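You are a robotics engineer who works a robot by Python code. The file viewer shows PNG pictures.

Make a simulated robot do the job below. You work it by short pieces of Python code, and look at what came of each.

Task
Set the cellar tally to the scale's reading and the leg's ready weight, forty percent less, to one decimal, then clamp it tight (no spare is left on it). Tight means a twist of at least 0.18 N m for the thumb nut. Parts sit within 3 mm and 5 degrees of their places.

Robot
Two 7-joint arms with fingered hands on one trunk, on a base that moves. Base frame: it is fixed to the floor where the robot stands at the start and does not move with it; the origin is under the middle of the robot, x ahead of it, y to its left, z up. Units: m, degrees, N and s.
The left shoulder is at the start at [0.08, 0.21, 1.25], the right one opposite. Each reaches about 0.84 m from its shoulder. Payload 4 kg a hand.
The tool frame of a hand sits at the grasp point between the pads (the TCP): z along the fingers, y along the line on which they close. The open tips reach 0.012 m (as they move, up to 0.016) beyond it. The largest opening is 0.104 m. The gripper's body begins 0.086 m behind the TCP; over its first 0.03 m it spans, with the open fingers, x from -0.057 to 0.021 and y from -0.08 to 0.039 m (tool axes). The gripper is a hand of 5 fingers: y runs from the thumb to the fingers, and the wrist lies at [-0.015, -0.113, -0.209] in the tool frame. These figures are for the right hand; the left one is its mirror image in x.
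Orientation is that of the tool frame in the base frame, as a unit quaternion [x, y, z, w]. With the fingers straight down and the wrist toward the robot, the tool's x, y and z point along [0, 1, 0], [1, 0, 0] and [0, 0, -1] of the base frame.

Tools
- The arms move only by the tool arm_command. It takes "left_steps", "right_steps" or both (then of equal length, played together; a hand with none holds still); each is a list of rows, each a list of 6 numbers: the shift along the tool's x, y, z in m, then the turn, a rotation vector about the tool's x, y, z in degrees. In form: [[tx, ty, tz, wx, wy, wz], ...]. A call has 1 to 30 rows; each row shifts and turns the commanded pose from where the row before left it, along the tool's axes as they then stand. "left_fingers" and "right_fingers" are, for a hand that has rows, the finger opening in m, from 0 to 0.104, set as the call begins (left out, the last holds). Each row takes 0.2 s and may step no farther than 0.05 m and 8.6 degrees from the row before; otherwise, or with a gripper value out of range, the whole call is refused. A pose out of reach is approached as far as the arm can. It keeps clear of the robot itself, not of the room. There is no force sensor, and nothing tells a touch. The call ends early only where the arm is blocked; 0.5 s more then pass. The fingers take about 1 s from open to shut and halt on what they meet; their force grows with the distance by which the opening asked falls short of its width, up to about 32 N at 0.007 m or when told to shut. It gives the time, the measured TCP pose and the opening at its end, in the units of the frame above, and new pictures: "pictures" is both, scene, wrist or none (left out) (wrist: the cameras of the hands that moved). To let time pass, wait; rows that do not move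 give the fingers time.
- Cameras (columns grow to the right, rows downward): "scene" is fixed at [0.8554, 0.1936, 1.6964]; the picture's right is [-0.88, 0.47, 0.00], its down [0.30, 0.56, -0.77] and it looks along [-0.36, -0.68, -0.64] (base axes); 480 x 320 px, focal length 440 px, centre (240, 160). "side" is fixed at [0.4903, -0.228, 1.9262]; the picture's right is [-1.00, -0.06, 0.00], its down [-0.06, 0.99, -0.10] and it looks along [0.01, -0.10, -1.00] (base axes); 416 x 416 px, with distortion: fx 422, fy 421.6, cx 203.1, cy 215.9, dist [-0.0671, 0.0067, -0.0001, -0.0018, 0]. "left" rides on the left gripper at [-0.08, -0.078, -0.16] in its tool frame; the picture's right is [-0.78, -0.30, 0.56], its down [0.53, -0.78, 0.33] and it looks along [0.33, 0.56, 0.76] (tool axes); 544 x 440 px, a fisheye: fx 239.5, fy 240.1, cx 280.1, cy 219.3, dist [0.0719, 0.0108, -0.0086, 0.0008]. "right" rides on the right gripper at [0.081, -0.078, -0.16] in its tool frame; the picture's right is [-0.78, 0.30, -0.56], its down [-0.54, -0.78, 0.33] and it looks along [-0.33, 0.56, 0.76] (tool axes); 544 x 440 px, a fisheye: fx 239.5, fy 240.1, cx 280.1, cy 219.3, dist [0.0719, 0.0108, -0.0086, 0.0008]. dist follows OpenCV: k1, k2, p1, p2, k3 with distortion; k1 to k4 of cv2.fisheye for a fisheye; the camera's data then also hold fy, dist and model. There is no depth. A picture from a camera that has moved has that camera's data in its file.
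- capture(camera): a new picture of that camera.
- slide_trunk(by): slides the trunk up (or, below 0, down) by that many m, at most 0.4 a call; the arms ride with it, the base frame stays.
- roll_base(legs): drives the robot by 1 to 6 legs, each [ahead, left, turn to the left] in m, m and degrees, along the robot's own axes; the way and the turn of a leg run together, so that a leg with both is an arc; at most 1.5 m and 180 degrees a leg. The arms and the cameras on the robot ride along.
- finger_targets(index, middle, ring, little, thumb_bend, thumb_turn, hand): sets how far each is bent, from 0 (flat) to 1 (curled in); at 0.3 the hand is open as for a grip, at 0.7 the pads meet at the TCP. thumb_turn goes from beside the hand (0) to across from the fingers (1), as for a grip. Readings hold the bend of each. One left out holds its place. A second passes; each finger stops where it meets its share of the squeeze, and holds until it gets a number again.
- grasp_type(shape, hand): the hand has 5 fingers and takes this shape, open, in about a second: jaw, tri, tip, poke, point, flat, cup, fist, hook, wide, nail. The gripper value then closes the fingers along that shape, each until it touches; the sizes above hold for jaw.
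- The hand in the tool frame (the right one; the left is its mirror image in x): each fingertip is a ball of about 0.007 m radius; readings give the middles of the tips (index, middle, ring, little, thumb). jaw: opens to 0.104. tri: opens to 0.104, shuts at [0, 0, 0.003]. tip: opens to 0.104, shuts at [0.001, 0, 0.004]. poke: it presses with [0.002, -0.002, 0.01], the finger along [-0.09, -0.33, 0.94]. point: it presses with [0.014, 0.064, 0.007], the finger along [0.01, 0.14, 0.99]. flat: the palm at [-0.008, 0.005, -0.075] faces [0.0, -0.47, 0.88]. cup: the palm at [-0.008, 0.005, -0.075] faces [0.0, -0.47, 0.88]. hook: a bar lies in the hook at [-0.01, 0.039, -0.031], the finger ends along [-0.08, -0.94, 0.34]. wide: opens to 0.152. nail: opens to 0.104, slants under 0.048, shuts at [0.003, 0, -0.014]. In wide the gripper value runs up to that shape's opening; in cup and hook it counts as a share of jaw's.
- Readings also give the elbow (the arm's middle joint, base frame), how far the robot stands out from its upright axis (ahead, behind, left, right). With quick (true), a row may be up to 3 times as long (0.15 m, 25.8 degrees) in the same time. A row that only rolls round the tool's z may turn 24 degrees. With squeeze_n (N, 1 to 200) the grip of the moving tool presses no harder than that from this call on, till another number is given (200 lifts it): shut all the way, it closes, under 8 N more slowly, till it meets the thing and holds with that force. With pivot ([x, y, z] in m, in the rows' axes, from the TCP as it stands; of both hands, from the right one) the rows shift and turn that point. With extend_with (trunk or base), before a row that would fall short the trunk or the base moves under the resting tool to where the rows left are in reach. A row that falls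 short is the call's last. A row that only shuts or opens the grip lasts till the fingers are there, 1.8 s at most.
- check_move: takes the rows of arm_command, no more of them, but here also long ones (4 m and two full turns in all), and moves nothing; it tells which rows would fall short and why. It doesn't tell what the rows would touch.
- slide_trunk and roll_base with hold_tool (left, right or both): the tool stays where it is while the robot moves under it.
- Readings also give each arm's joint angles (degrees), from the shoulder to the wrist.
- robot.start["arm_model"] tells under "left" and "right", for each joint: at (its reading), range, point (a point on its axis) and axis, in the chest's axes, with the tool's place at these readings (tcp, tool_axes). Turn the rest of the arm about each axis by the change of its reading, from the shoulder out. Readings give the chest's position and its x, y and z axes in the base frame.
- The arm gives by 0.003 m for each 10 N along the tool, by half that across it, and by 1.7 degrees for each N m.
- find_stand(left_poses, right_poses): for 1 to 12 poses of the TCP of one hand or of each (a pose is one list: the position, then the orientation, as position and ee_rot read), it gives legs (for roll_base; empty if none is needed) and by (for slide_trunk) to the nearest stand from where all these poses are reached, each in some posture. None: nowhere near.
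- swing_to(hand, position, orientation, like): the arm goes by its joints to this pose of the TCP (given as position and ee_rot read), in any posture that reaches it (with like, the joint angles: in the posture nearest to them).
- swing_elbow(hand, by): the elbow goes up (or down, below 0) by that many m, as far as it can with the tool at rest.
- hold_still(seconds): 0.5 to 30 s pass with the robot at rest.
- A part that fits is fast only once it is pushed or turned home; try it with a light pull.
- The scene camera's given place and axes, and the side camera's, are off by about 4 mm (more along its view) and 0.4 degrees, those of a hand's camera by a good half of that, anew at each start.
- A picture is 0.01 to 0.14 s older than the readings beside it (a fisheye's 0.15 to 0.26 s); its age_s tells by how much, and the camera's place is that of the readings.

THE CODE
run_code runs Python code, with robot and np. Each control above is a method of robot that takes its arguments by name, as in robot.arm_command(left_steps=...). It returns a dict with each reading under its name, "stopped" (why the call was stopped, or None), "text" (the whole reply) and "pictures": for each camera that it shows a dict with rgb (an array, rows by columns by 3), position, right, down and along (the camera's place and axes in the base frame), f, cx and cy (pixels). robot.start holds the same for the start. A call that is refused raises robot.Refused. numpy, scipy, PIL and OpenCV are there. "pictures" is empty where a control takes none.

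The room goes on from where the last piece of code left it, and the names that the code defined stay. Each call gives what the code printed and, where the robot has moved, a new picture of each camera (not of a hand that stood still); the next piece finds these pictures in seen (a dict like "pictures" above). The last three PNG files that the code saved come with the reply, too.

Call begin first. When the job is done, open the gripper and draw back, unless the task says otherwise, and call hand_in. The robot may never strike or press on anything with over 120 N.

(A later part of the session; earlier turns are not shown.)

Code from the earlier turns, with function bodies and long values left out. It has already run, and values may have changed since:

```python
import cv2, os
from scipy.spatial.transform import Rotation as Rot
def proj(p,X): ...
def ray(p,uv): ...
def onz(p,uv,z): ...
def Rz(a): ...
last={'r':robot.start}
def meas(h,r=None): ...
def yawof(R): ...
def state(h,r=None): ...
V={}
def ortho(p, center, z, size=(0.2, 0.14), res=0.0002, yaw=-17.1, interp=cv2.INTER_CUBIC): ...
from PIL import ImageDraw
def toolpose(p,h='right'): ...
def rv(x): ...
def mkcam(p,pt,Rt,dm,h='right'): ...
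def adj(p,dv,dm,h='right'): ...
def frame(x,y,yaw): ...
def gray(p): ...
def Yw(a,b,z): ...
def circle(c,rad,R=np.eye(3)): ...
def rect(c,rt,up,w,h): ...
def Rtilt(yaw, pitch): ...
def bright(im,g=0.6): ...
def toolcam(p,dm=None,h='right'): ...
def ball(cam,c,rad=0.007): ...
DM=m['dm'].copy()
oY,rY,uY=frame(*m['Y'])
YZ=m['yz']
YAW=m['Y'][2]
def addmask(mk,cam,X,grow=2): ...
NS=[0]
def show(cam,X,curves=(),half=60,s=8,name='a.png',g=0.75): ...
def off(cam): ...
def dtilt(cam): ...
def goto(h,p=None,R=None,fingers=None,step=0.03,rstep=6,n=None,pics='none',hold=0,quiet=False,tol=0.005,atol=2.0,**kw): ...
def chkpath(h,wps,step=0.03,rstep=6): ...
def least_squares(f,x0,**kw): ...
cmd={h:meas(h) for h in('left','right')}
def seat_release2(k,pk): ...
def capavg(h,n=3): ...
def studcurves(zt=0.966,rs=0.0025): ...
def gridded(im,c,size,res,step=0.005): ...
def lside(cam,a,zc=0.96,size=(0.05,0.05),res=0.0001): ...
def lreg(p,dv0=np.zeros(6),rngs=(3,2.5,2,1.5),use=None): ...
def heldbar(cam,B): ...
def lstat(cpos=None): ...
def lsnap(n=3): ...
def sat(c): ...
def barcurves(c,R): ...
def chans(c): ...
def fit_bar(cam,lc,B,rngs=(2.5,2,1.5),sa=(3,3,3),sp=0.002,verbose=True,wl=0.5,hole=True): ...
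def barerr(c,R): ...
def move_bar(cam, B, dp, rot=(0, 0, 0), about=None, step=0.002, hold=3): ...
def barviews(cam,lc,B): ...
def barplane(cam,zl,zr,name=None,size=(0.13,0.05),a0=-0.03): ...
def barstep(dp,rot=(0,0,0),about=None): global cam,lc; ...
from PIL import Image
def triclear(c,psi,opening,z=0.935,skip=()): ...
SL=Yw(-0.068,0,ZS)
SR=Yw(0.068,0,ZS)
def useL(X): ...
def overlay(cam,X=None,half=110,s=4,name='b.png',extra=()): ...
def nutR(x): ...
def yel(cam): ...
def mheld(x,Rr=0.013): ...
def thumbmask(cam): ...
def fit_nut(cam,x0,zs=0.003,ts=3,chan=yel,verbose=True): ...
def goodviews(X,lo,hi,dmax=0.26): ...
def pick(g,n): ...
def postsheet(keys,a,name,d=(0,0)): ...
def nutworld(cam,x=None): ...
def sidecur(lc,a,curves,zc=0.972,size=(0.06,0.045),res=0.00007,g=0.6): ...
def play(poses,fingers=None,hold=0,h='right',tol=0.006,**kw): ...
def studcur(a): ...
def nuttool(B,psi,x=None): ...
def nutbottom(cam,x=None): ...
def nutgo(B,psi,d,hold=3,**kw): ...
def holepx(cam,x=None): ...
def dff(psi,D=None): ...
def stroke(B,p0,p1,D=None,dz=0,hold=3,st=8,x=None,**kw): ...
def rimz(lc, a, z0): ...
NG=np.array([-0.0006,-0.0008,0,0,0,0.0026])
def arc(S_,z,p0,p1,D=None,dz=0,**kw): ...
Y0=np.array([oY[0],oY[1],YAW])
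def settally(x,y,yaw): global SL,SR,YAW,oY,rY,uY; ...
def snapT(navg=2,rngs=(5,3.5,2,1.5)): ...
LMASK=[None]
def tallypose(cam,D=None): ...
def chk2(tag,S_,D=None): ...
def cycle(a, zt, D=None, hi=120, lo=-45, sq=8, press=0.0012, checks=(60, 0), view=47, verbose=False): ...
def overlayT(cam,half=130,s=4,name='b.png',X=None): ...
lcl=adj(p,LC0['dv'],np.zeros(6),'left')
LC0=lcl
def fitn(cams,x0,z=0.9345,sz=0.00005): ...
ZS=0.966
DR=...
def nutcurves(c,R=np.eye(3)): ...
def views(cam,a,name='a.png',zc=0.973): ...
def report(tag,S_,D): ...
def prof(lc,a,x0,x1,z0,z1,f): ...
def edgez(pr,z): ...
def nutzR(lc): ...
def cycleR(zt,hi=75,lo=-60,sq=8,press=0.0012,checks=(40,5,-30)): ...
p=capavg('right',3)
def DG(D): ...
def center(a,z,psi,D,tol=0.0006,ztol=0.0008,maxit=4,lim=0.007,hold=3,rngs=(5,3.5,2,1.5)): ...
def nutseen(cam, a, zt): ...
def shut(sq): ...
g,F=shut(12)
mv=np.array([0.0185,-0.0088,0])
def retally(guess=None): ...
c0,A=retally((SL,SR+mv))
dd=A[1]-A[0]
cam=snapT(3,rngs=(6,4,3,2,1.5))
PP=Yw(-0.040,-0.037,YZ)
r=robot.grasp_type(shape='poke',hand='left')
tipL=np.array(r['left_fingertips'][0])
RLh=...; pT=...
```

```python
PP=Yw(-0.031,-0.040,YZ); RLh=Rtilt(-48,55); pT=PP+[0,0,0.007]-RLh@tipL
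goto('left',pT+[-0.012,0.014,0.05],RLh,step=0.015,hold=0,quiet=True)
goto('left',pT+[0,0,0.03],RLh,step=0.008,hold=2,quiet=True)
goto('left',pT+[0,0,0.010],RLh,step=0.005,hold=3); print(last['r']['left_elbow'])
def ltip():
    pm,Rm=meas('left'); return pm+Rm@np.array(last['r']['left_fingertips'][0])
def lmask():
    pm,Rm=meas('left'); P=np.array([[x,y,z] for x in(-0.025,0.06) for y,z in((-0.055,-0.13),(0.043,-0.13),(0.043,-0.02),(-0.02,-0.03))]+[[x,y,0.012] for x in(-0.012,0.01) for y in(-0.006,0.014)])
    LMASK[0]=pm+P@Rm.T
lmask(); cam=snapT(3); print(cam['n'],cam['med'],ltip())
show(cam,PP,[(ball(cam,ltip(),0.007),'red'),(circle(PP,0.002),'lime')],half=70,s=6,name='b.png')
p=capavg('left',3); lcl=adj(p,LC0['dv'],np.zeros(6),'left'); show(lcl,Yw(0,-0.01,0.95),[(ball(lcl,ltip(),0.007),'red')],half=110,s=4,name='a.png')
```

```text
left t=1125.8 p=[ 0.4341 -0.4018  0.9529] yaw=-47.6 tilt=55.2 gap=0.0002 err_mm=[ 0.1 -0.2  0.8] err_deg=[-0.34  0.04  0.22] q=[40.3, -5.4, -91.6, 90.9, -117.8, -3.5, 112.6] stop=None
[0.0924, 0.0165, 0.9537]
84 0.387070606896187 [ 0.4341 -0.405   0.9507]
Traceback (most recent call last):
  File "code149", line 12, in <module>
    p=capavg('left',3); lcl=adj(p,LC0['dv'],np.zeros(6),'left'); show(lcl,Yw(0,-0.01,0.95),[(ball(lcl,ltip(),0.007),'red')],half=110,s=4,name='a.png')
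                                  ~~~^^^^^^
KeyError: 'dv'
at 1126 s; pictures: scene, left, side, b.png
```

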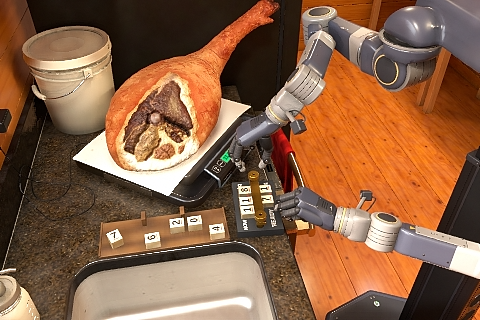

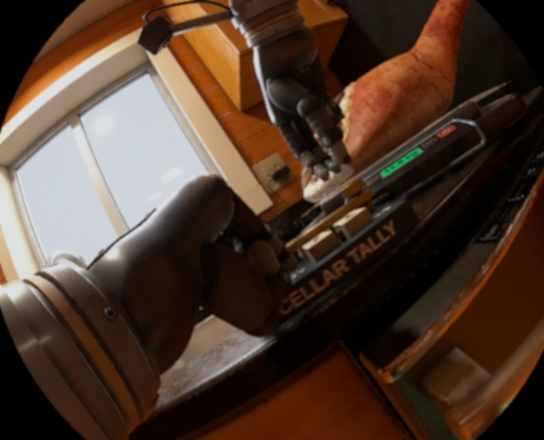

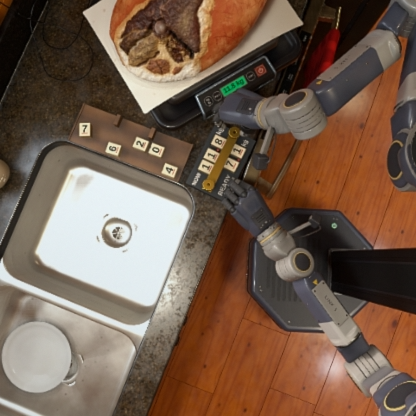

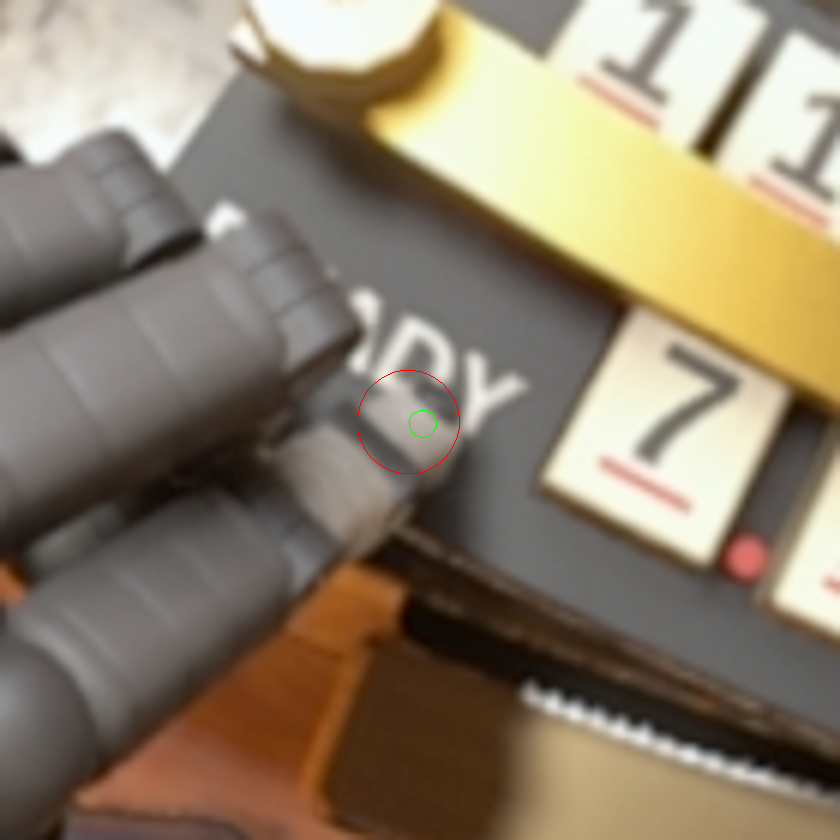

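```python
LDV=np.array([0.0043,-0.0023,-0.001,np.radians(0.09),np.radians(0.64),np.radians(-0.17)])
pT=pT+uY*0.003
prev=None
for dz in (0.010,0.005,0.003,0.001,-0.001,-0.003):
    goto('left',pT+[0,0,dz],RLh,step=0.002,hold=3,quiet=True,tol=0.008); pm,Rm=meas('left'); p=capavg('left',2)
    g=gray(p).astype(np.float32)[190:300,300:430]
    sh=cv2.phaseCorrelate(prev,g,cv2.createHanningWindow(g.shape[::-1],cv2.CV_32F))[0] if prev is not None else (0,0); prev=g
    print(dz,np.round((pm-cmd['left'][0])*1e3,1),np.round(np.degrees(Rot.from_matrix(Rm@RLh.T).as_rotvec()),2),np.round(np.array(last['r']['left_fingertips'][0])*1e3,1),np.round(sh,2))
    if pm[2]-cmd['left'][0][2]>0.0035: break
lmask(); cam=snapT(3); print(cam['n'],cam['med'],np.round(off(cam)[0]*1e3,1),np.round(dtilt(cam),2))
show(cam,PP,[(ball(cam,ltip(),0.007),'red'),(circle(PP,0.002),'lime')],half=70,s=6,name='b.png')
lcl=adj(p,LDV,np.zeros(6),'left'); show(lcl,Yw(0,-0.01,0.95),[],half=90,s=5,name='a.png')
```

```text
0.01 [ 0.5 -0.7 -0.7] [-0.34  0.04  0.22] [-2.1 -0.5  3.2] [0 0]
0.005 [ 0.3 -1.4  1.2] [-0.46  0.05  0.05] [-2.1 -0.5  3.2] [-2.46 -4.4 ]
0.003 [-0.4 -0.1 -0.2] [-0.44  0.    0.2 ] [-2.1 -0.5  3.2] [-0.03 -1.71]
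0.001 [ 0.1 -1.1  1.4] [-0.44  0.    0.2 ] [-2.2  1.5  3.2] [ 0.03 -0.62]
-0.001 [-0.2 -1.3  0.7] [-0.42 -0.05  0.1 ] [-2.   5.9  4.3] [-1.64 -2.32]
-0.003 [ 0.  -1.2  2.7] [-0.75 -0.17  0.08] [-1.9  4.   4.2] [ 0.93 -0.4 ]
84 0.3769469248892121 [ 0.9  0.4 -0.2] [-0.12  0.27  0.5 ]
at 1132 s; pictures: scene, left, side, b.png, a.png
```

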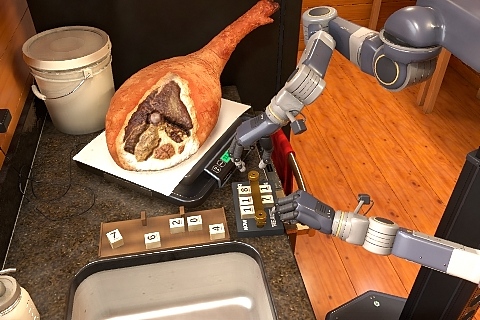

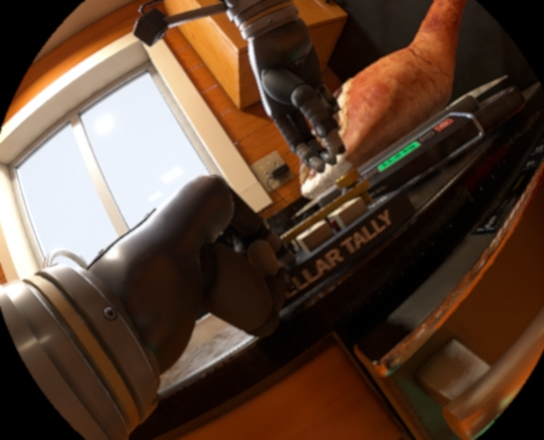

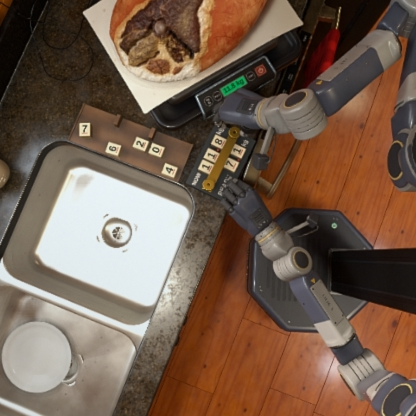

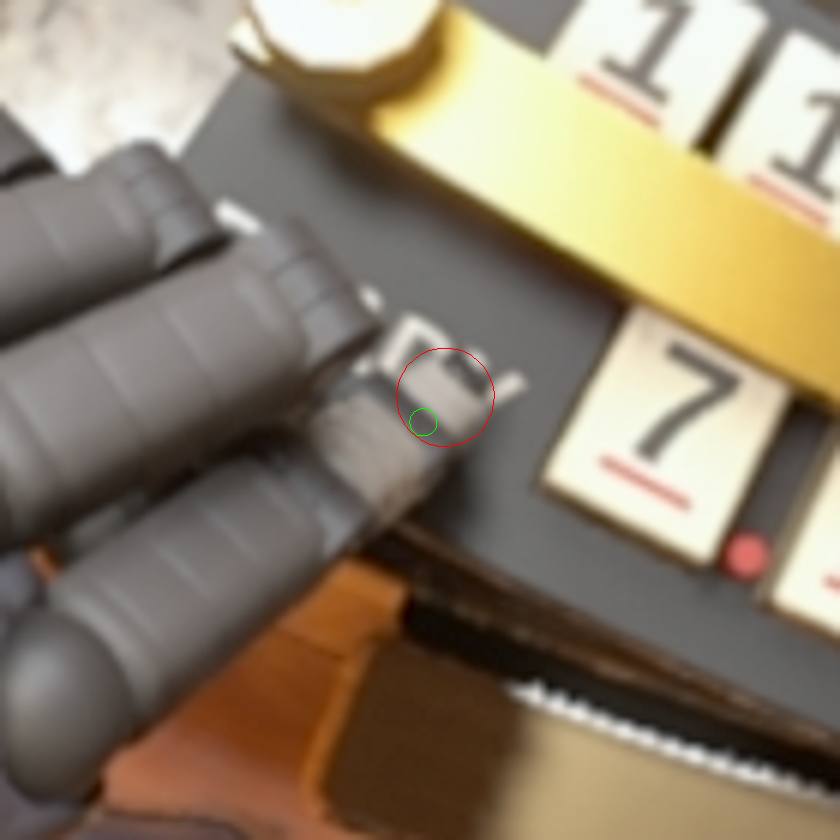

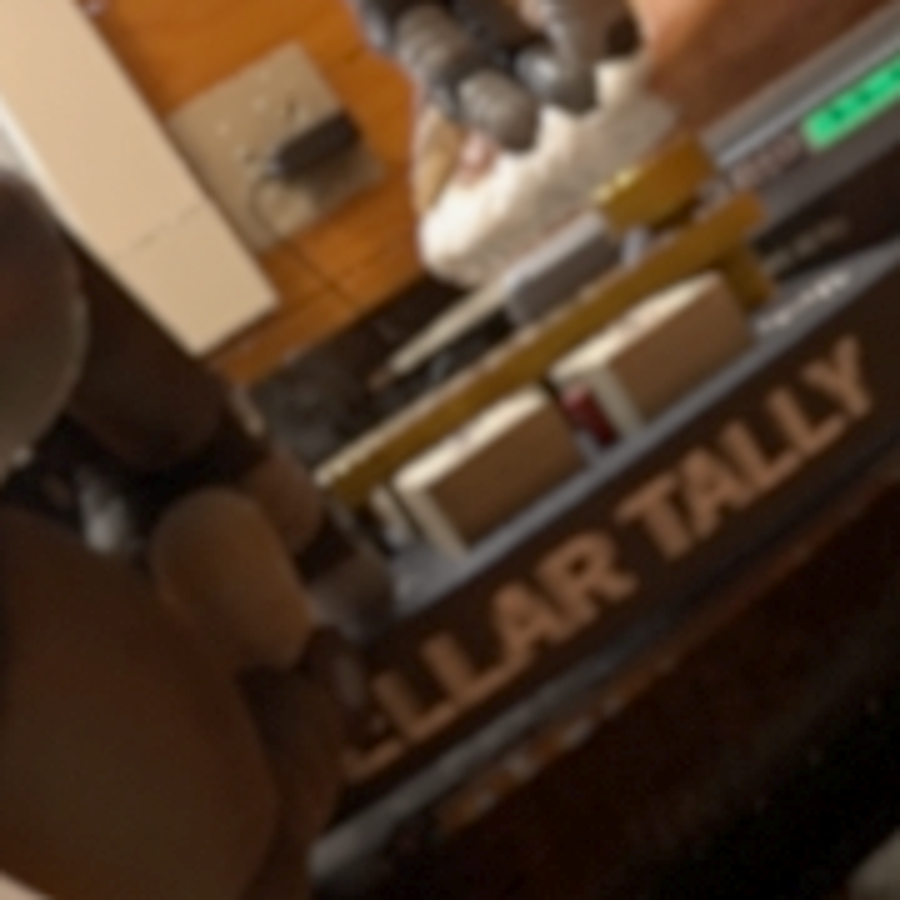

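```python
goto('left',pT+[0,0,-0.005],RLh,step=0.002,hold=3,quiet=True,tol=0.009); pm,Rm=meas('left')
print(np.round((pm-cmd['left'][0])*1e3,1),np.round(np.degrees(Rot.from_matrix(Rm@RLh.T).as_rotvec()),2),np.round(np.array(last['r']['left_fingertips'][0])*1e3,1)); lmask()
def lview(a=0.068,zc=0.964):
    lcl=adj(capavg('left',5),LDV,np.zeros(6),'left'); return np.array(sidecur(lcl,a,[],zc=zc,size=(0.05,0.036),res=0.00008,g=0.55))
cam=snapT(3); tz=dtilt(cam)[2]; print(tz)
cmd['right']=cam['tool']; G=[-dff(-25,DR)]
LV=[lview()]
def turn(a,z,p0,stops,D,thlim=-0.003,press=0.0008,verbose=True):
    # fingers shut at yaw p0; turns clockwise through the stops; returns the yaw reached and why it ended
    S_=Yw(a,0,ZS); log=[]; why=None; pS=p0
    for p1 in stops:
        arc(S_,z-press-0.001*(pS-p0)/360,p0,p1,DG(D),dz=-0.001*(p0-p1)/360,hold=2); p0=p1; cam=snapT(); tz=dtilt(cam)[2]; F=cam['F']; pt,Rt=cam['tool']; e=pt+Rt@NG[:3]-S_
        log.append(f"{p1}: th {F[4,0]*1e3:.1f} ix {F[0,0]*1e3:.1f} tz {tz:.1f} e {e[0]*1e3:.1f},{e[1]*1e3:.1f} z {pt[2]*1e3:.1f}")
        if abs(tz)>1.5: why='turned'
        elif F[4,0]<thlim: why='thumb'
        elif np.linalg.norm(e[:2])>0.003: why='off axis'
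        elif last['r']['right_finger_gap']<0.012: why='gap'
        if why: break
        if np.linalg.norm(e[:2])>0.0012: G[0]=G[0]+np.r_[e[:2]*0.4,0]
    if verbose: print('   '+' | '.join(log),why)
    return p0,why
def letgo(a,z,D):
    p0=yawof(cmd['right'][1]); goto('right',fingers=0.033,hold=4,quiet=True)
cam=center(0.068,0.994,20,DR,tol=0.001,ztol=0.001); cam=center(0.068,0.990,70,DR); print(cam['n'],cam['e'],dtilt(cam))
cam=center(0.068,0.982,70,DR); cam=center(0.068,0.975,70,DR); print(cam['n'],cam['e'])
g,F=shut(10); print(g,F[[0,1,4],:2].ravel()*1e3)
p0,why=turn(0.068,0.975,70,(45,20,-5,-25,-45),DR); letgo(0.068,0.975,DR)
cam=center(0.068,0.977,20,DR,tol=0.0015,ztol=0.0015); LV.append(lview())
Image.fromarray(np.hstack(LV[-2:])).save('a.png'); state('left')
```

```text
[-0.6 -0.7  5.9] [-1.08 -0.19  0.31] [-2.6  2.5  3.3]
0.5027058636805345
43 [0.0001 0.0001 0.0001] [0.0592 0.2254 0.1441]
36 [-0.0013 -0.0006  0.0007]
0.0195 [  8.9  16.2  -9.1  15.   -0.6 -18.4]
   45: th 0.5 ix 7.5 tz 0.2 e -1.5,-0.1 z 976.0 | 20: th -0.2 ix 8.1 tz 0.1 e -1.0,0.1 z 975.1 | -5: th 0.3 ix 9.4 tz 0.3 e -1.4,0.5 z 975.4 | -25: th 0.3 ix 9.4 tz 0.1 e -1.1,1.2 z 975.3 | -45: th -1.1 ix 9.8 tz -0.0 e -0.3,1.4 z 975.2 None
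left t=1167.2 p=[ 0.4362 -0.4033  0.9432] yaw=-47.6 tilt=55.7 gap=0.0002 err_mm=[-0.6 -0.5  6.1] err_deg=[-0.79 -0.24  0.26] q=[51.6, -3.0, -105.0, 88.5, -124.1, -6.6, 121.4] stop=None
at 1167 s; pictures: scene, right, side, a.png
```

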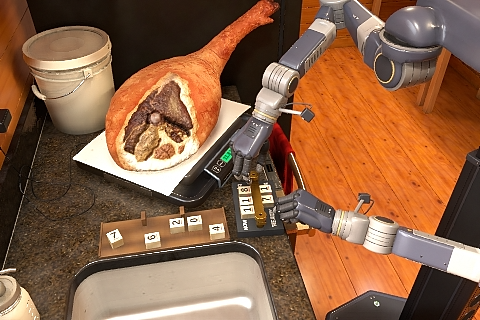

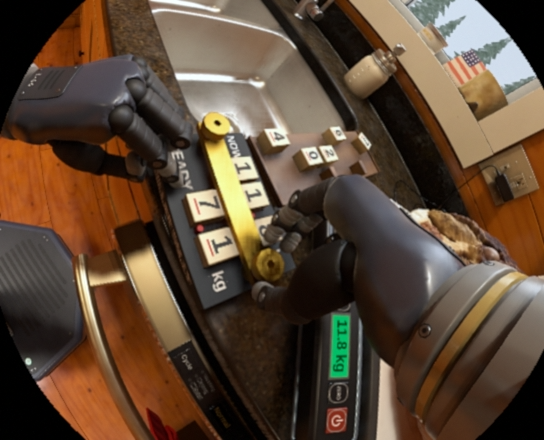

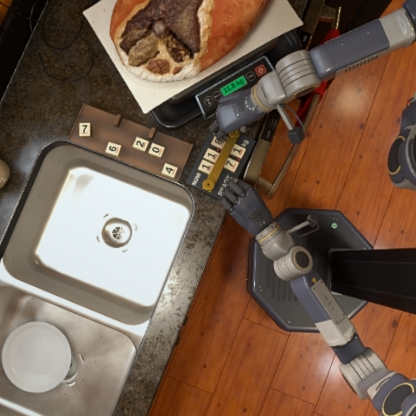

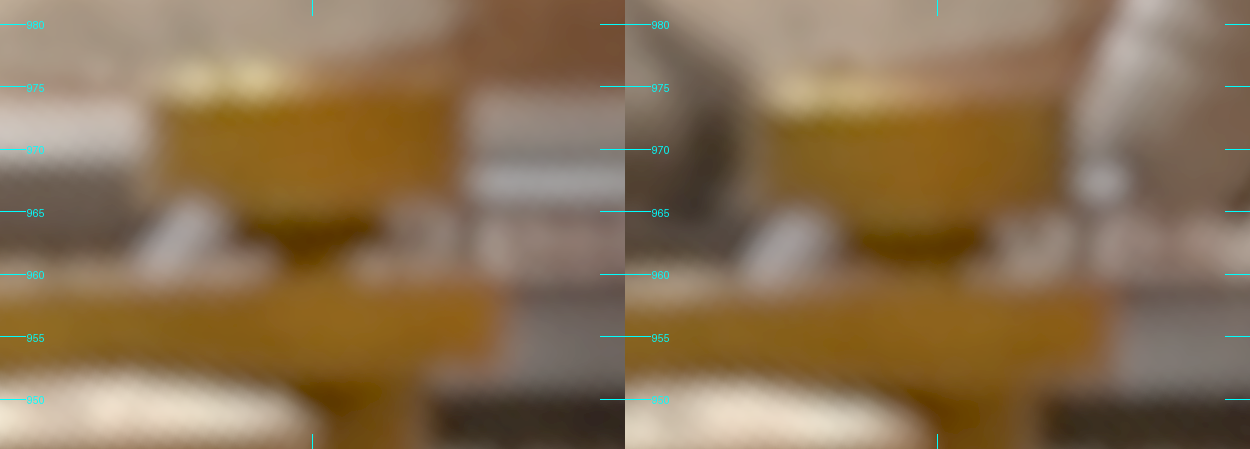

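```python
goto('left',pT+[0,0,-0.0037],RLh,step=0.002,hold=2,quiet=True,tol=0.009); state('left')
def cyc(a,D,z,hi,stops,sq=10,thlim=-0.003):
    cam=center(a,z+0.0015,hi,D,tol=0.0015,ztol=0.0015); cam=center(a,z,hi,D,tol=0.0009)
    assert np.linalg.norm(cam['e'])<0.0018,cam['e']
    g,F=shut(sq); print('shut',g,np.round(F[[0,1,4],:2].ravel()*1e3,1))
    return turn(a,z,hi,stops,D,thlim)
for i in range(3):
    p0,why=cyc(0.068,DR,0.9746,65,(45,25,5,-12,-29,-45))
    if why: break
    letgo(0.068,0.9746,DR); cam=center(0.068,0.9765,20,DR,tol=0.0015,ztol=0.0015); LV.append(lview())
if why: LV.append(lview())
Image.fromarray(np.hstack(LV[-2:])).save('a.png'); state('left')
```

```text
left t=1168.3 p=[ 0.4373 -0.4051  0.9454] yaw=-47.8 tilt=55.4 gap=0.0002 err_mm=[ 0.5 -2.3  7. ] err_deg=[-0.55  0.01  0.04] q=[51.7, -3.4, -104.6, 88.7, -124.0, -6.1, 121.0] stop=None
shut 0.0201 [  8.3  16.1  -8.4  15.9  -0.1 -17.1]
   45: th -2.4 ix 8.3 tz 0.1 e -1.7,0.1 z 975.1 | 25: th -0.8 ix 8.3 tz 0.3 e -0.5,0.2 z 974.1 | 5: th -0.8 ix 8.3 tz 0.1 e -1.0,0.7 z 974.6 | -12: th -0.8 ix 9.0 tz -0.1 e -0.7,1.1 z 974.6 | -29: th -0.1 ix 9.0 tz -0.3 e -0.6,0.7 z 974.0 | -45: th -0.1 ix 9.0 tz -0.1 e -0.2,1.1 z 974.3 None
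shut 0.0174 [  8.6  15.5  -8.7  13.6  -0.7 -20.3]
   45: th -0.7 ix 9.4 tz -0.1 e 0.1,-0.3 z 974.3 | 25: th 0.4 ix 7.5 tz -0.0 e 0.3,-0.3 z 974.1 | 5: th 0.4 ix 9.4 tz -0.1 e -0.0,-0.7 z 974.3 | -12: th -0.7 ix 9.4 tz 0.1 e -0.2,-0.4 z 974.0 | -29: th -0.7 ix 9.6 tz -0.0 e -0.1,-0.4 z 973.6 | -45: th -0.7 ix 9.3 tz 0.2 e -0.1,-0.1 z 973.8 None
shut 0.02 [  8.6  16.1  -9.4  14.8   0.2 -17.9]
   45: th -1.2 ix 8.6 tz -0.4 e -1.1,-0.6 z 975.0 | 25: th -1.1 ix 8.8 tz 0.2 e -0.1,0.0 z 973.9 | 5: th 0.0 ix 9.1 tz 0.0 e -0.5,-0.5 z 973.9 | -12: th 0.0 ix 9.1 tz -0.0 e -1.0,-0.0 z 974.2 | -29: th -0.7 ix 9.1 tz 0.2 e -0.7,0.4 z 973.6 | -45: th -0.7 ix 9.1 tz 0.1 e -0.5,0.9 z 973.9 None
left t=1228.7 p=[ 0.4368 -0.4032  0.9432] yaw=-47.6 tilt=55.5 gap=0.0002 err_mm=[ 0.  -0.4  4.8] err_deg=[-0.55 -0.15  0.27] q=[52.4, -2.9, -105.8, 88.2, -123.6, -6.7, 121.1] stop=None
at 1229 s; pictures: scene, side, a.png
```

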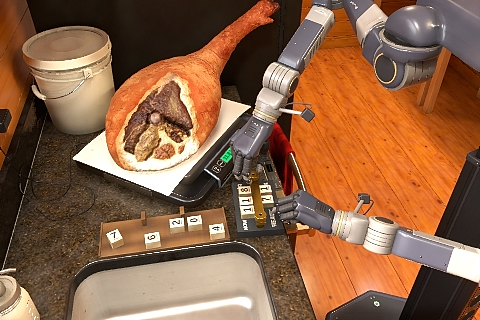

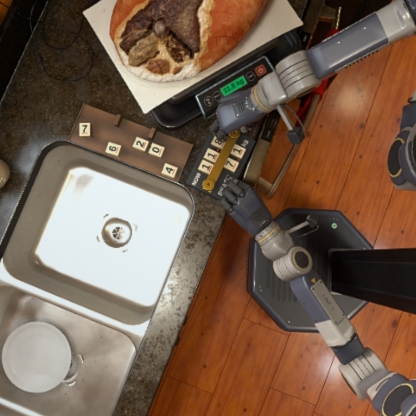

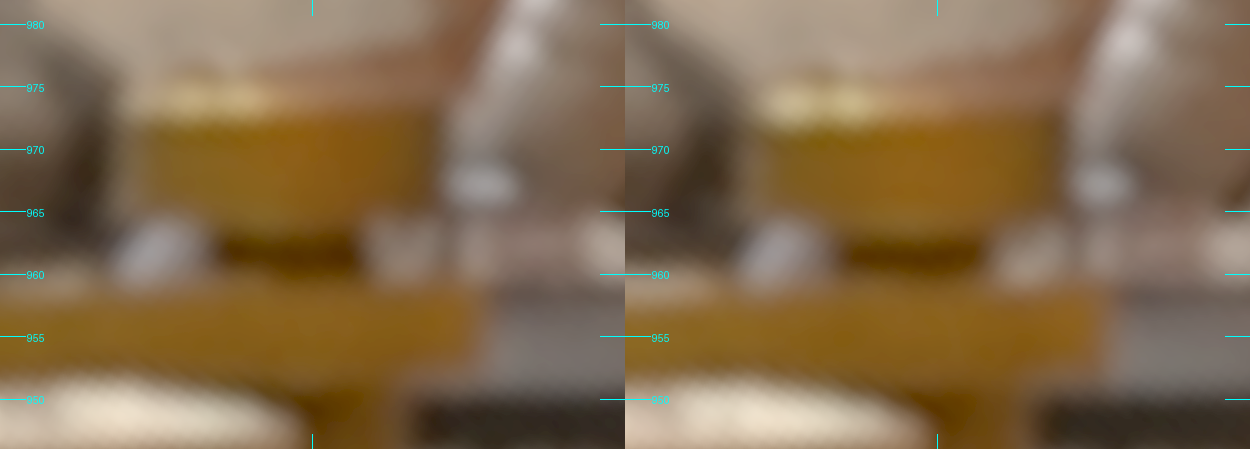

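```python
E0,R0_,U0_=frame(*Y0)
def relpose(cA,cB,verbose=True,draw=None):
    # turn and shift of the tool from picture A to B, from background features; tool axes
    a=cv2.cvtColor(cA['rgb'],cv2.COLOR_RGB2GRAY); b=cv2.cvtColor(cB['rgb'],cv2.COLOR_RGB2GRAY)
    b=np.clip(b*(a.mean()/b.mean()),0,255).astype(np.uint8)
    mk=(cA['mask']|cB['mask']).astype(np.uint8)
    pm,Rm=meas('left'); mk=addmask(mk,cA,pm+np.array([[x,y,z] for x in(-0.1,0.07) for y in(-0.16,0.05) for z in(-0.3,0.015)])@Rm.T,3)
    mk=cv2.dilate(mk.astype(np.uint8),np.ones((21,21),np.uint8)); j,i=np.meshgrid(np.arange(544),np.arange(440)); mk[np.hypot(j-280,i-219)>265]=1; mk[:10]=1; mk[-10:]=1; mk[:,:10]=1; mk[:,-10:]=1
    p0=cv2.goodFeaturesToTrack(a,300,0.01,7,mask=(1-np.minimum(mk,1)).astype(np.uint8),blockSize=7)
    p1,st,er=cv2.calcOpticalFlowPyrLK(a,b,p0,None,winSize=(17,17),maxLevel=2,criteria=(3,40,0.001)); ok=st.ravel()==1; p0=p0[ok,0].astype(float); p1=p1[ok,0].astype(float)
    X=[]; o=cA['position']
    for uv in p0:
        d=ray(cA,uv); d=d/np.linalg.norm(d); t=(0.935-o[2])/d[2] if d[2]<-0.05 else 9
        if t<9 and (o+d*t-E0)@U0_<-0.11: t=-o[2]/d[2]
        X.append(o+d*min(t,1.3))
    X=np.array(X); pt,Rt=cA['tool']
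    def f(v):
        c=mkcam(cA,pt+Rt@v[:3],Rt@rv(v[3:]),DM); return ((proj(c,X)-proj(mkcam(cA,pt,Rt,DM),X))-(p1-p0)).ravel()/0.1
    s=least_squares(f,np.zeros(6),loss='cauchy',x_scale=[1e-3]*3+[2e-3]*3); v=s.x
    if verbose: print('relpose n',len(X),'med px',round(0.1*np.median(np.abs(s.fun)),3),'shift mm',np.round(v[:3]*1e3,2),'turn deg',np.round(np.degrees(v[3:]),3),'=> twist',round(np.degrees(v[5])/1.7,3),'N m')
    return v
def gauge(opening=0.033):
    cA=snapT(4); rA=meas('right')[1]
    goto('right',fingers=opening,hold=5,quiet=True); cB=snapT(4); rB=meas('right')[1]
    v=relpose(cA,cB); print('  by readings',np.round(np.degrees(Rot.from_matrix(rA.T@rB).as_rotvec()),2),' by tally',np.round(np.degrees(Rot.from_matrix(cA['tool'][1].T@cB['tool'][1]).as_rotvec()),2)); return np.degrees(v[5])/1.7
p0,why=cyc(0.068,DR,0.9744,65,(55,45,35,25,15,5,-5,-15,-25,-35,-45),sq=12)
T=gauge()
```

```text
shut 0.0221 [  7.7  16.1  -9.   15.6   0.5 -18.3]
   55: th -1.9 ix 9.2 tz -0.4 e -1.3,-0.7 z 974.0 | 45: th -1.9 ix 9.0 tz 0.1 e -0.2,-1.5 z 974.3 | 35: th -1.9 ix 8.5 tz 0.3 e 0.0,-1.6 z 973.3 | 25: th -1.3 ix 7.6 tz 0.3 e 0.3,-1.9 z 973.4 | 15: th -2.3 ix 9.0 tz 0.3 e -0.1,-1.5 z 973.2 | 5: th -3.4 ix 8.2 tz -0.0 e -0.4,-0.6 z 973.2 thumb
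relpose n 217 med px 0.218 shift mm [ 3.2   0.95 -0.41] turn deg [-0.078  0.336  0.042] => twist 0.025 N m
  by readings [0.07 0.41 0.16]  by tally [0.05 0.37 0.21]
at 1244 s; pictures: scene, right, side
```

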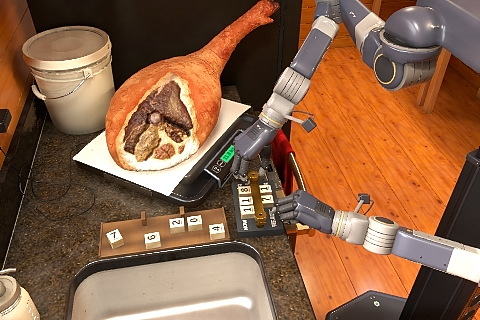

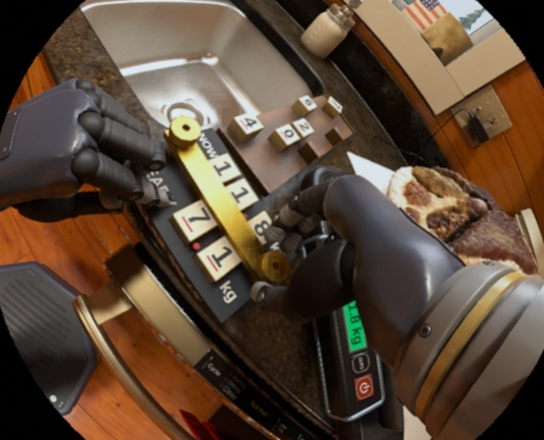

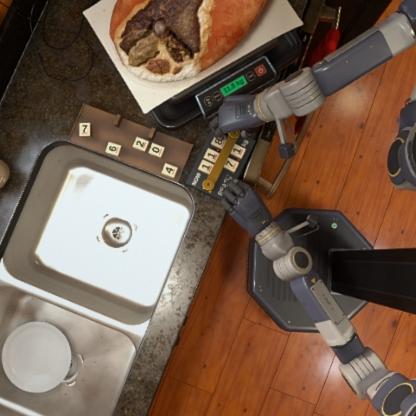

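```python
def center2(a,z,psi,D,ztop=0.9737):
    cam=center(a,z+0.0015,psi,D,tol=0.0015,ztol=0.0015); cam=center(a,z,psi,D,tol=0.001)
    for it in range(3):
        pt,Rt=cam['tool']; zt=pt[2]-ztop; want=np.array([273.5,262.8])+np.array([-0.55,0.3])*(zt*1e3+0.7)
        uv=holepx(cam); tc=toolcam(cam); e=(onz(tc,uv,zt)-onz(tc,want,zt)); print('  bore off in tool',np.round(e[:2]*1e3,2),'z',round(pt[2],4))
        assert np.linalg.norm(e)<0.003
        if np.linalg.norm(e)<0.0006 or it==2: break
        goto('right',cmd['right'][0]+cmd['right'][1]@e*0.8,hold=3,quiet=True,tol=0.008); cam=snapT(3)
    return cam
def twist(deg,piv=np.array([-0.0006,-0.0008,0]),hold=2):
    p,R=cmd['right']; P=p+R@piv; n=int(np.ceil(abs(deg)/2.5)); poses=[]
    for i in range(1,n+1):
        R2=Rz(-deg*i/n)@R; poses.append((P-R2@piv,R2))
    return play(poses,hold=hold,tol=0.009)
def tighten(a,psi,D,sq,steps,z=0.9742,thlim=-0.005):
    cam=center2(a,z,psi,D); c0=cam; t0=dtilt(cam)[2]; o0=off(cam)[0]
    g,F=shut(sq); print('shut',g,np.round(F[[0,1,4]].ravel()*1e3,1)); tot=0
    for st in (0,*steps):
        if st: twist(st); tot+=st
        cam=snapT(); F=cam['F']; R=cmd['right'][1]
        print(f"  {tot}: lag {dtilt(cam)[2]-t0:.2f} shift",np.round(R.T@(off(cam)[0]-o0)*1e3,1),'tips',np.round(F[[0,1,4]].ravel()*1e3,1),'bore',np.round(holepx(cam),1))
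        if F[4,0]<thlim or abs(dtilt(cam)[2]-t0)>1.2 or last['r']['right_finger_gap']<0.011: print('  stop'); break
    return cam
cam=snapT(); G=[off(cam)[0]-dff(yawof(cmd['right'][1]),DR)]
cam=tighten(0.068,-8,DR,20,(6,6,6,6,6,6))
show(cam,Yw(0.068,0,0.9737),[],half=45,s=8,name='b.png')
T=gauge()
```

```text
bore off in tool [0.29 0.26] z 0.9749
shut 0.017 [  8.6  14.3   4.   -9.2  13.6   3.1  -0.6 -16.7   2.5]
  0: lag -0.02 shift [-0.1 -0.6  0.5] tips [  8.6  14.3   4.   -9.2  13.6   3.1  -0.6 -16.7   2.5] bore [272.7 262. ]
  6: lag 0.45 shift [ 0.2 -0.6  0.9] tips [ 10.   14.8   4.2  -9.2  13.6   3.1  -0.7 -17.2   2.8] bore [272.8 262.2]
  12: lag 0.30 shift [ 0.7 -0.7  0.4] tips [ 10.   14.8   4.2  -9.6  15.2   2.7  -1.3 -16.9   2.7] bore [273.2 262.3]
  18: lag 0.07 shift [-0.8 -0.5  0.5] tips [  9.1  15.9   4.   -8.5  14.5   2.9  -1.3 -16.9   2.7] bore [271.9 261.8]
  24: lag 0.38 shift [-0.6 -0.2  0.7] tips [  7.7  14.3   4.2  -9.5  13.6   3.7  -1.3 -16.9   2.7] bore [272.1 262. ]
  30: lag 0.29 shift [-0.6 -0.4  0.5] tips [  7.7  14.3   4.2  -9.5  13.6   3.7  -0.5 -17.    1.5] bore [271.9 261.6]
  36: lag 0.43 shift [-0.9 -0.4  0.6] tips [  7.7  14.3   4.2  -9.5  13.6   3.7  -0.5 -17.    1.5] bore [271.4 261.5]
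relpose n 300 med px 0.175 shift mm [ 1.02  1.52 -0.09] turn deg [-0.016 -0.002  0.197] => twist 0.116 N m
  by readings [-0.1  -0.05  0.47]  by tally [0.06 0.03 0.47]
at 1259 s; pictures: scene, right, side, b.png
```

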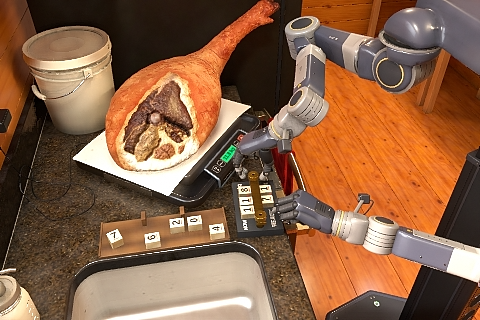

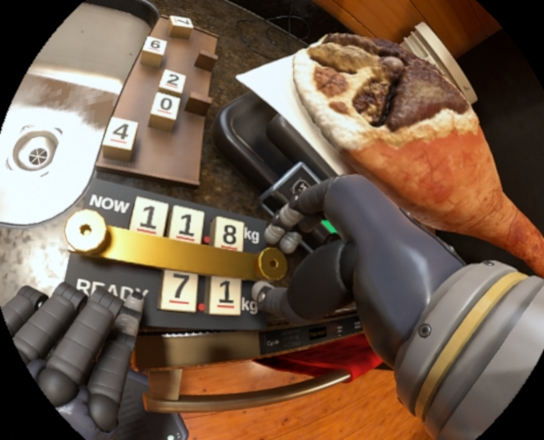

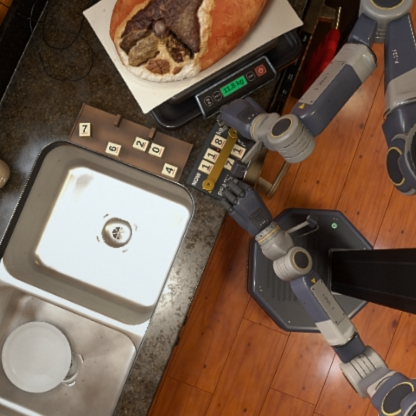

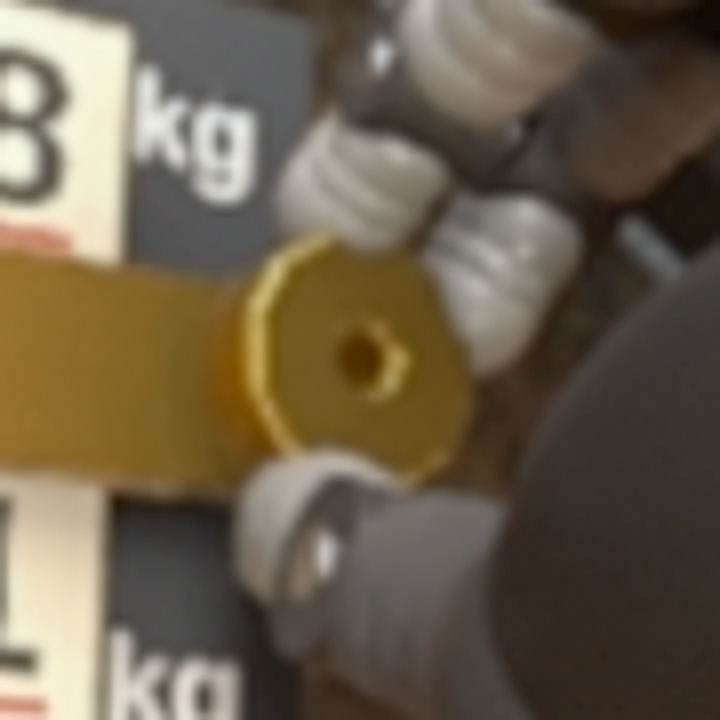

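```python
def nutcrop(cam,a,ztop=0.973):
    c=onz(cam,holepx(cam,np.r_[cam['tool'][1].T@(Yw(a,0,ztop)-cam['tool'][0]),0,0,0]),ztop)
    return ortho(cam,c,ztop,size=(0.034,0.034),res=0.0001,yaw=0.0),c
ks=list(range(NS[0]-9,NS[0]+1)); ims=[]
for k in ks:
    c_=V[f's{k}']; im,c=nutcrop(c_,0.068); im=Image.fromarray(im); im=bright(im,0.7); ImageDraw.Draw(im).text((3,3),f"{k} yaw {yawof(c_['tool'][1]):.1f}",fill='white'); ims.append(np.array(im.resize((300,300))))
Image.fromarray(np.vstack([np.hstack(ims[:5]),np.hstack(ims[5:])])).save('a.png')
for k in ks: c_=V[f's{k}']; print(k,c_['n'],round(c_['med'],2),round(yawof(c_['tool'][1]),2),round(yawof(toolpose(c_)[1]),2))
```

```text
480 73 0.43 -8.13 -8.32
481 76 0.36 -8.16 -8.35
482 76 0.35 -13.68 -13.87
483 77 0.37 -19.83 -20.02
484 82 0.35 -26.07 -26.26
485 80 0.48 -31.75 -31.94
486 81 0.68 -37.84 -38.03
487 85 0.66 -43.7 -43.89
488 85 0.65 -43.7 -43.9
489 86 0.69 -44.17 -44.36
at 1259 s; pictures: a.png
```

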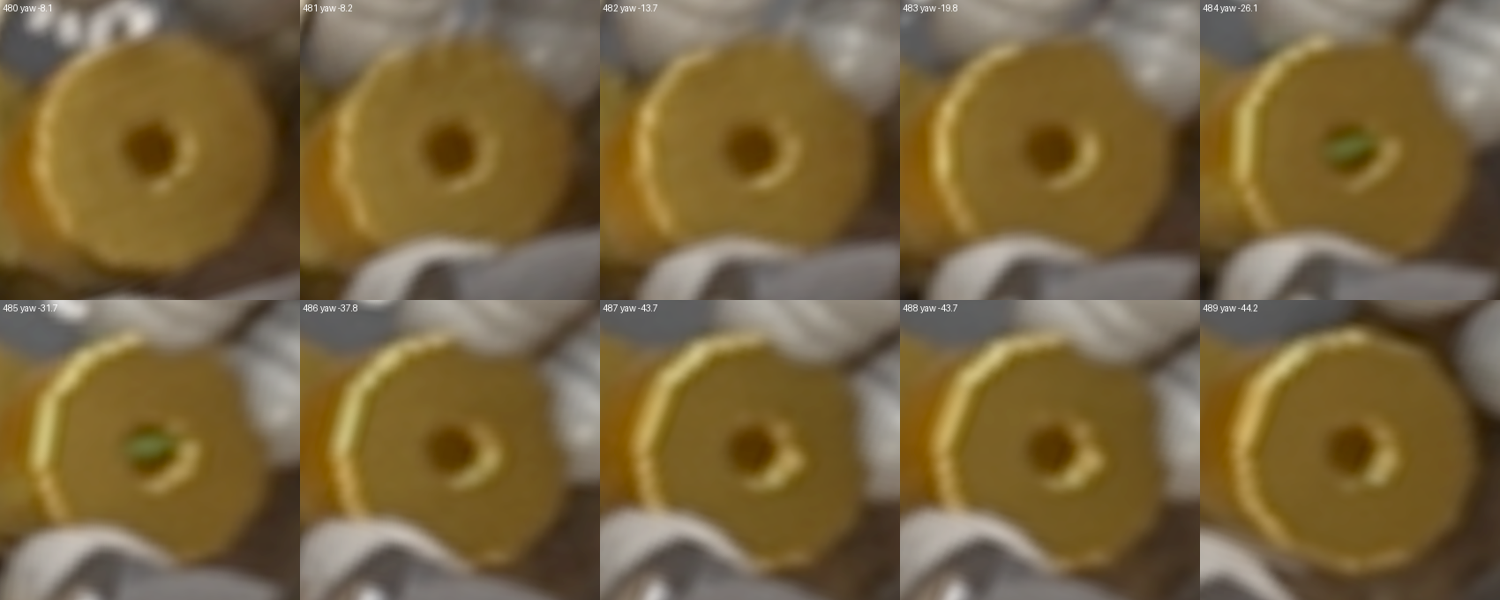

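```python
def relpose(cA,cB,verbose=True,lefthand=True,draw=None):
    def hp_(c):
        g=np.log(cv2.cvtColor(c['rgb'],cv2.COLOR_RGB2GRAY).astype(np.float32)+12); g=cv2.GaussianBlur(g,(0,0),0.7)-cv2.GaussianBlur(g,(0,0),5); return np.clip(128+g*220,0,255).astype(np.uint8)
    a,b=hp_(cA),hp_(cB)
    mk=(cA['mask']|cB['mask']).astype(np.uint8)
    if lefthand:
        pm,Rm=meas('left'); P=pm+np.array([[x,y,z] for x in np.linspace(-0.1,0.07,4) for y in np.linspace(-0.16,0.05,4) for z in np.linspace(-0.4,0.015,6)])@Rm.T; mk=addmask(mk,cA,P,3)
    mk=addmask(mk,cA,np.vstack([rect(Yw(0,0,z),rY,uY,0.17,0.11) for z in(0.915,0.975)]),0)
    mk=cv2.dilate(mk.astype(np.uint8),np.ones((23,23),np.uint8)); j,i=np.meshgrid(np.arange(544),np.arange(440)); mk[np.hypot(j-280,i-219)>262]=1; mk[:10]=1; mk[-10:]=1; mk[:,:10]=1; mk[:,-10:]=1
    p0=cv2.goodFeaturesToTrack(a,400,0.02,7,mask=(1-np.minimum(mk,1)).astype(np.uint8),blockSize=9)
    kw=dict(winSize=(17,17),maxLevel=1,criteria=(3,50,0.001)); p1,st,er=cv2.calcOpticalFlowPyrLK(a,b,p0,None,**kw); pb,st2,_=cv2.calcOpticalFlowPyrLK(b,a,p1,None,**kw)
    ok=(st.ravel()==1)&(np.linalg.norm((pb-p0)[:,0],axis=1)<0.06); p0=p0[ok,0].astype(float); p1=p1[ok,0].astype(float)
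    o=cA['position']; Dr=np.array([ray(cA,uv) for uv in p0]); t=[]; sg=[]
    for d in Dr:
        tt=(0.925-o[2])/d[2] if d[2]<-0.05 else 9; q=o+d*tt
        if tt<9 and (q-E0)@U0_<-0.06: t.append(min(-o[2]/d[2],1.2)*0.6); sg.append(0.7)
        elif tt<0.6 and q[1]>-0.56 and (q[1]<-0.40): t.append(tt); sg.append(0.06)
        else: t.append(min(tt,0.6)); sg.append(0.6)
    t=np.array(t); sg=np.array(sg); pt,Rt=cA['tool']; cam0=mkcam(cA,pt,Rt,DM); X=o+Dr*t[:,None]; X2=o+Dr*(t/1.1)[:,None]; u0=proj(cam0,X); fl=p1-p0
    def f(v):
        c=mkcam(cA,pt+Rt@v[:3],Rt@rv(v[3:]),DM); u=proj(c,X); J=(proj(c,X2)-u)/0.1*sg[:,None]; r=fl-(u-u0); s0=0.07
        k=(J*r).sum(1)/((J*J).sum(1)+s0**2); return np.c_[(r-J*k[:,None])/s0,k].ravel()
    s=least_squares(f,np.zeros(6),x_scale=[1e-3]*3+[2e-3]*3,loss='soft_l1'); s=least_squares(f,s.x,loss='cauchy',x_scale=[1e-3]*3+[2e-3]*3); v=s.x
    sd=np.sqrt(np.diag(np.linalg.inv(s.jac.T@s.jac)))
    if verbose: print('relpose n',len(X),'med',round(np.median(np.abs(s.fun)),2),'shift mm',np.round(v[:3]*1e3,2),'turn deg',np.round(np.degrees(v[3:]),3),'+-',round(np.degrees(sd[5]),3),'=> twist',round(np.degrees(v[5])/1.7,3),'N m')
    if draw:
        im=Image.fromarray(cA['rgb']).resize((1088,880)); d=ImageDraw.Draw(im); rr=np.linalg.norm(s.fun.reshape(-1,3),axis=1)
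        for q,w,r_ in zip(p0,fl,rr): d.line([tuple(q*2),tuple(q*2+w*12)],fill='lime' if r_<2 else 'red')
        im.save(draw)
    return v
for A_,B_,lh in (('s185','s186',False),('s204','s205',False),('s316','s317',False),('s487','s488',True),('s480','s481',True),('s488','s489',True)):
    print(A_,B_,'tally fit',np.round(np.degrees(Rot.from_matrix(V[A_]['tool'][1].T@V[B_]['tool'][1]).as_rotvec()),2),np.round(V[A_]['tool'][1].T@(V[B_]['tool'][0]-V[A_]['tool'][0])*1e3,2)); relpose(V[A_],V[B_],lefthand=lh,draw='a.png')
```

```text
s185 s186 tally fit [-0.02 -0.02  0.01] [ 0.05  0.06 -0.05]
relpose n 397 med 0.2 shift mm [ 0.07  0.03 -0.11] turn deg [ 0.006 -0.006 -0.   ] +- 0.002 => twist -0.0 N m
s204 s205 tally fit [0.04 0.05 0.02] [-0.07  0.34 -1.18]
relpose n 234 med 1.15 shift mm [-0.07  0.14 -0.1 ] turn deg [-0.048 -0.024 -0.001] +- 0.003 => twist -0.001 N m
s316 s317 tally fit [0.01 0.03 0.04] [-0.44  0.52  1.33]
relpose n 145 med 0.39 shift mm [-0.46  0.52  1.37] turn deg [-0.004  0.03   0.008] +- 0.006 => twist 0.005 N m
s487 s488 tally fit [-0.    0.01  0.01] [-0.   -0.01 -0.  ]
relpose n 239 med 0.03 shift mm [-0.   -0.01 -0.  ] turn deg [-0.     0.001 -0.   ] +- 0.003 => twist -0.0 N m
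s480 s481 tally fit [0.1  0.08 0.02] [-0.07 -0.64  0.49]
relpose n 214 med 0.32 shift mm [-0.32 -1.05  0.43] turn deg [ 0.007  0.093 -0.012] +- 0.007 => twist -0.007 N m
s488 s489 tally fit [0.06 0.03 0.47] [ 1.46  0.69 -0.29]
relpose n 237 med 0.48 shift mm [ 1.64  0.85 -0.45] turn deg [ 0.073 -0.014  0.487] +- 0.012 => twist 0.286 N m
at 1259 s; pictures: a.png
```

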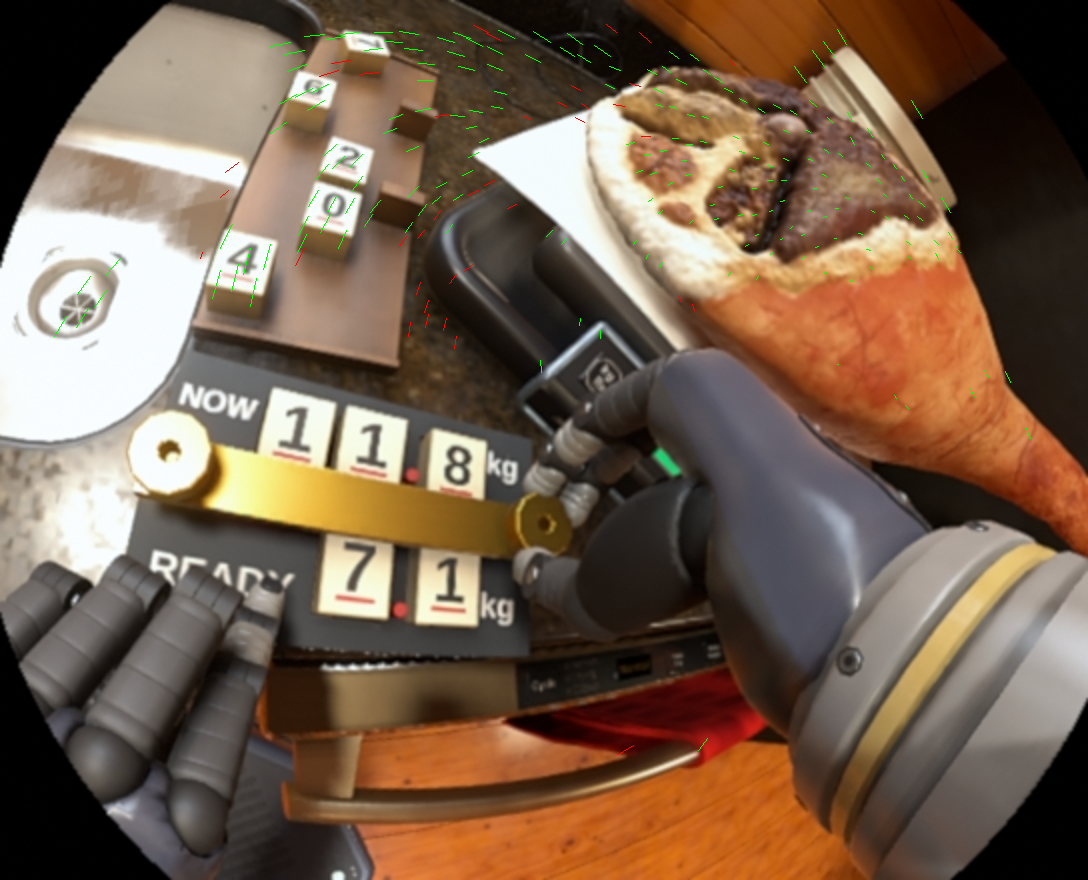

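```python
def gauge(opening=0.033):
    cA=snapT(4); rA=meas('right')[1]
    goto('right',fingers=opening,hold=5,quiet=True,tol=0.009); cB=snapT(4); rB=meas('right')[1]
    v=relpose(cA,cB); print('  by readings',np.round(np.degrees(Rot.from_matrix(rA.T@rB).as_rotvec()),2),' by tally',np.round(np.degrees(Rot.from_matrix(cA['tool'][1].T@cB['tool'][1]).as_rotvec()),2),'s',NS[0]); return np.degrees(v[5])/1.7
for k in range(470,480):
    c_=V[f's{k}']; print(k,round(yawof(c_['tool'][1]),1),round(c_['F'][4,1]*1e3,1),end=' ; ')
print()
for k in range(470,479):
    if V[f's{k}']['F'][4,1]>-0.0215 and V[f's{k+1}']['F'][4,1]<-0.0215: relpose(V[f's{k}'],V[f's{k+1}'])
cam=center2(0.068,0.9742,-30,DR); g,F=shut(20)
goto('right',cmd['right'][0]+cmd['right'][1]@np.array([0.0015,0.0008,0]),hold=3,quiet=True,tol=0.009)
T=gauge()
```

```text
470 45.1 -18.5 ; 471 35.3 -18.5 ; 472 25.3 -18.6 ; 473 15.3 -17.9 ; 474 5.0 -18.2 ; 475 5.0 -18.2 ; 476 4.8 -24.2 ; 477 4.8 -24.2 ; 478 -8.3 -24.2 ; 479 -8.1 -24.2 ; 
relpose n 181 med 2.22 shift mm [1.51 0.69 0.4 ] turn deg [-0.203  0.499 -0.093] +- 0.005 => twist -0.055 N m
  bore off in tool [0.75 0.24] z 0.9739
  bore off in tool [0.99 0.42] z 0.974
  bore off in tool [-0.15 -0.12] z 0.9731
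relpose n 208 med 0.39 shift mm [ 1.26  2.4  -0.5 ] turn deg [-0.124  0.053 -0.025] +- 0.012 => twist -0.014 N m
  by readings [-0.16  0.04  0.  ]  by tally [-0.17  0.2  -0.08] s 496
at 1274 s; pictures: scene, right, side
```

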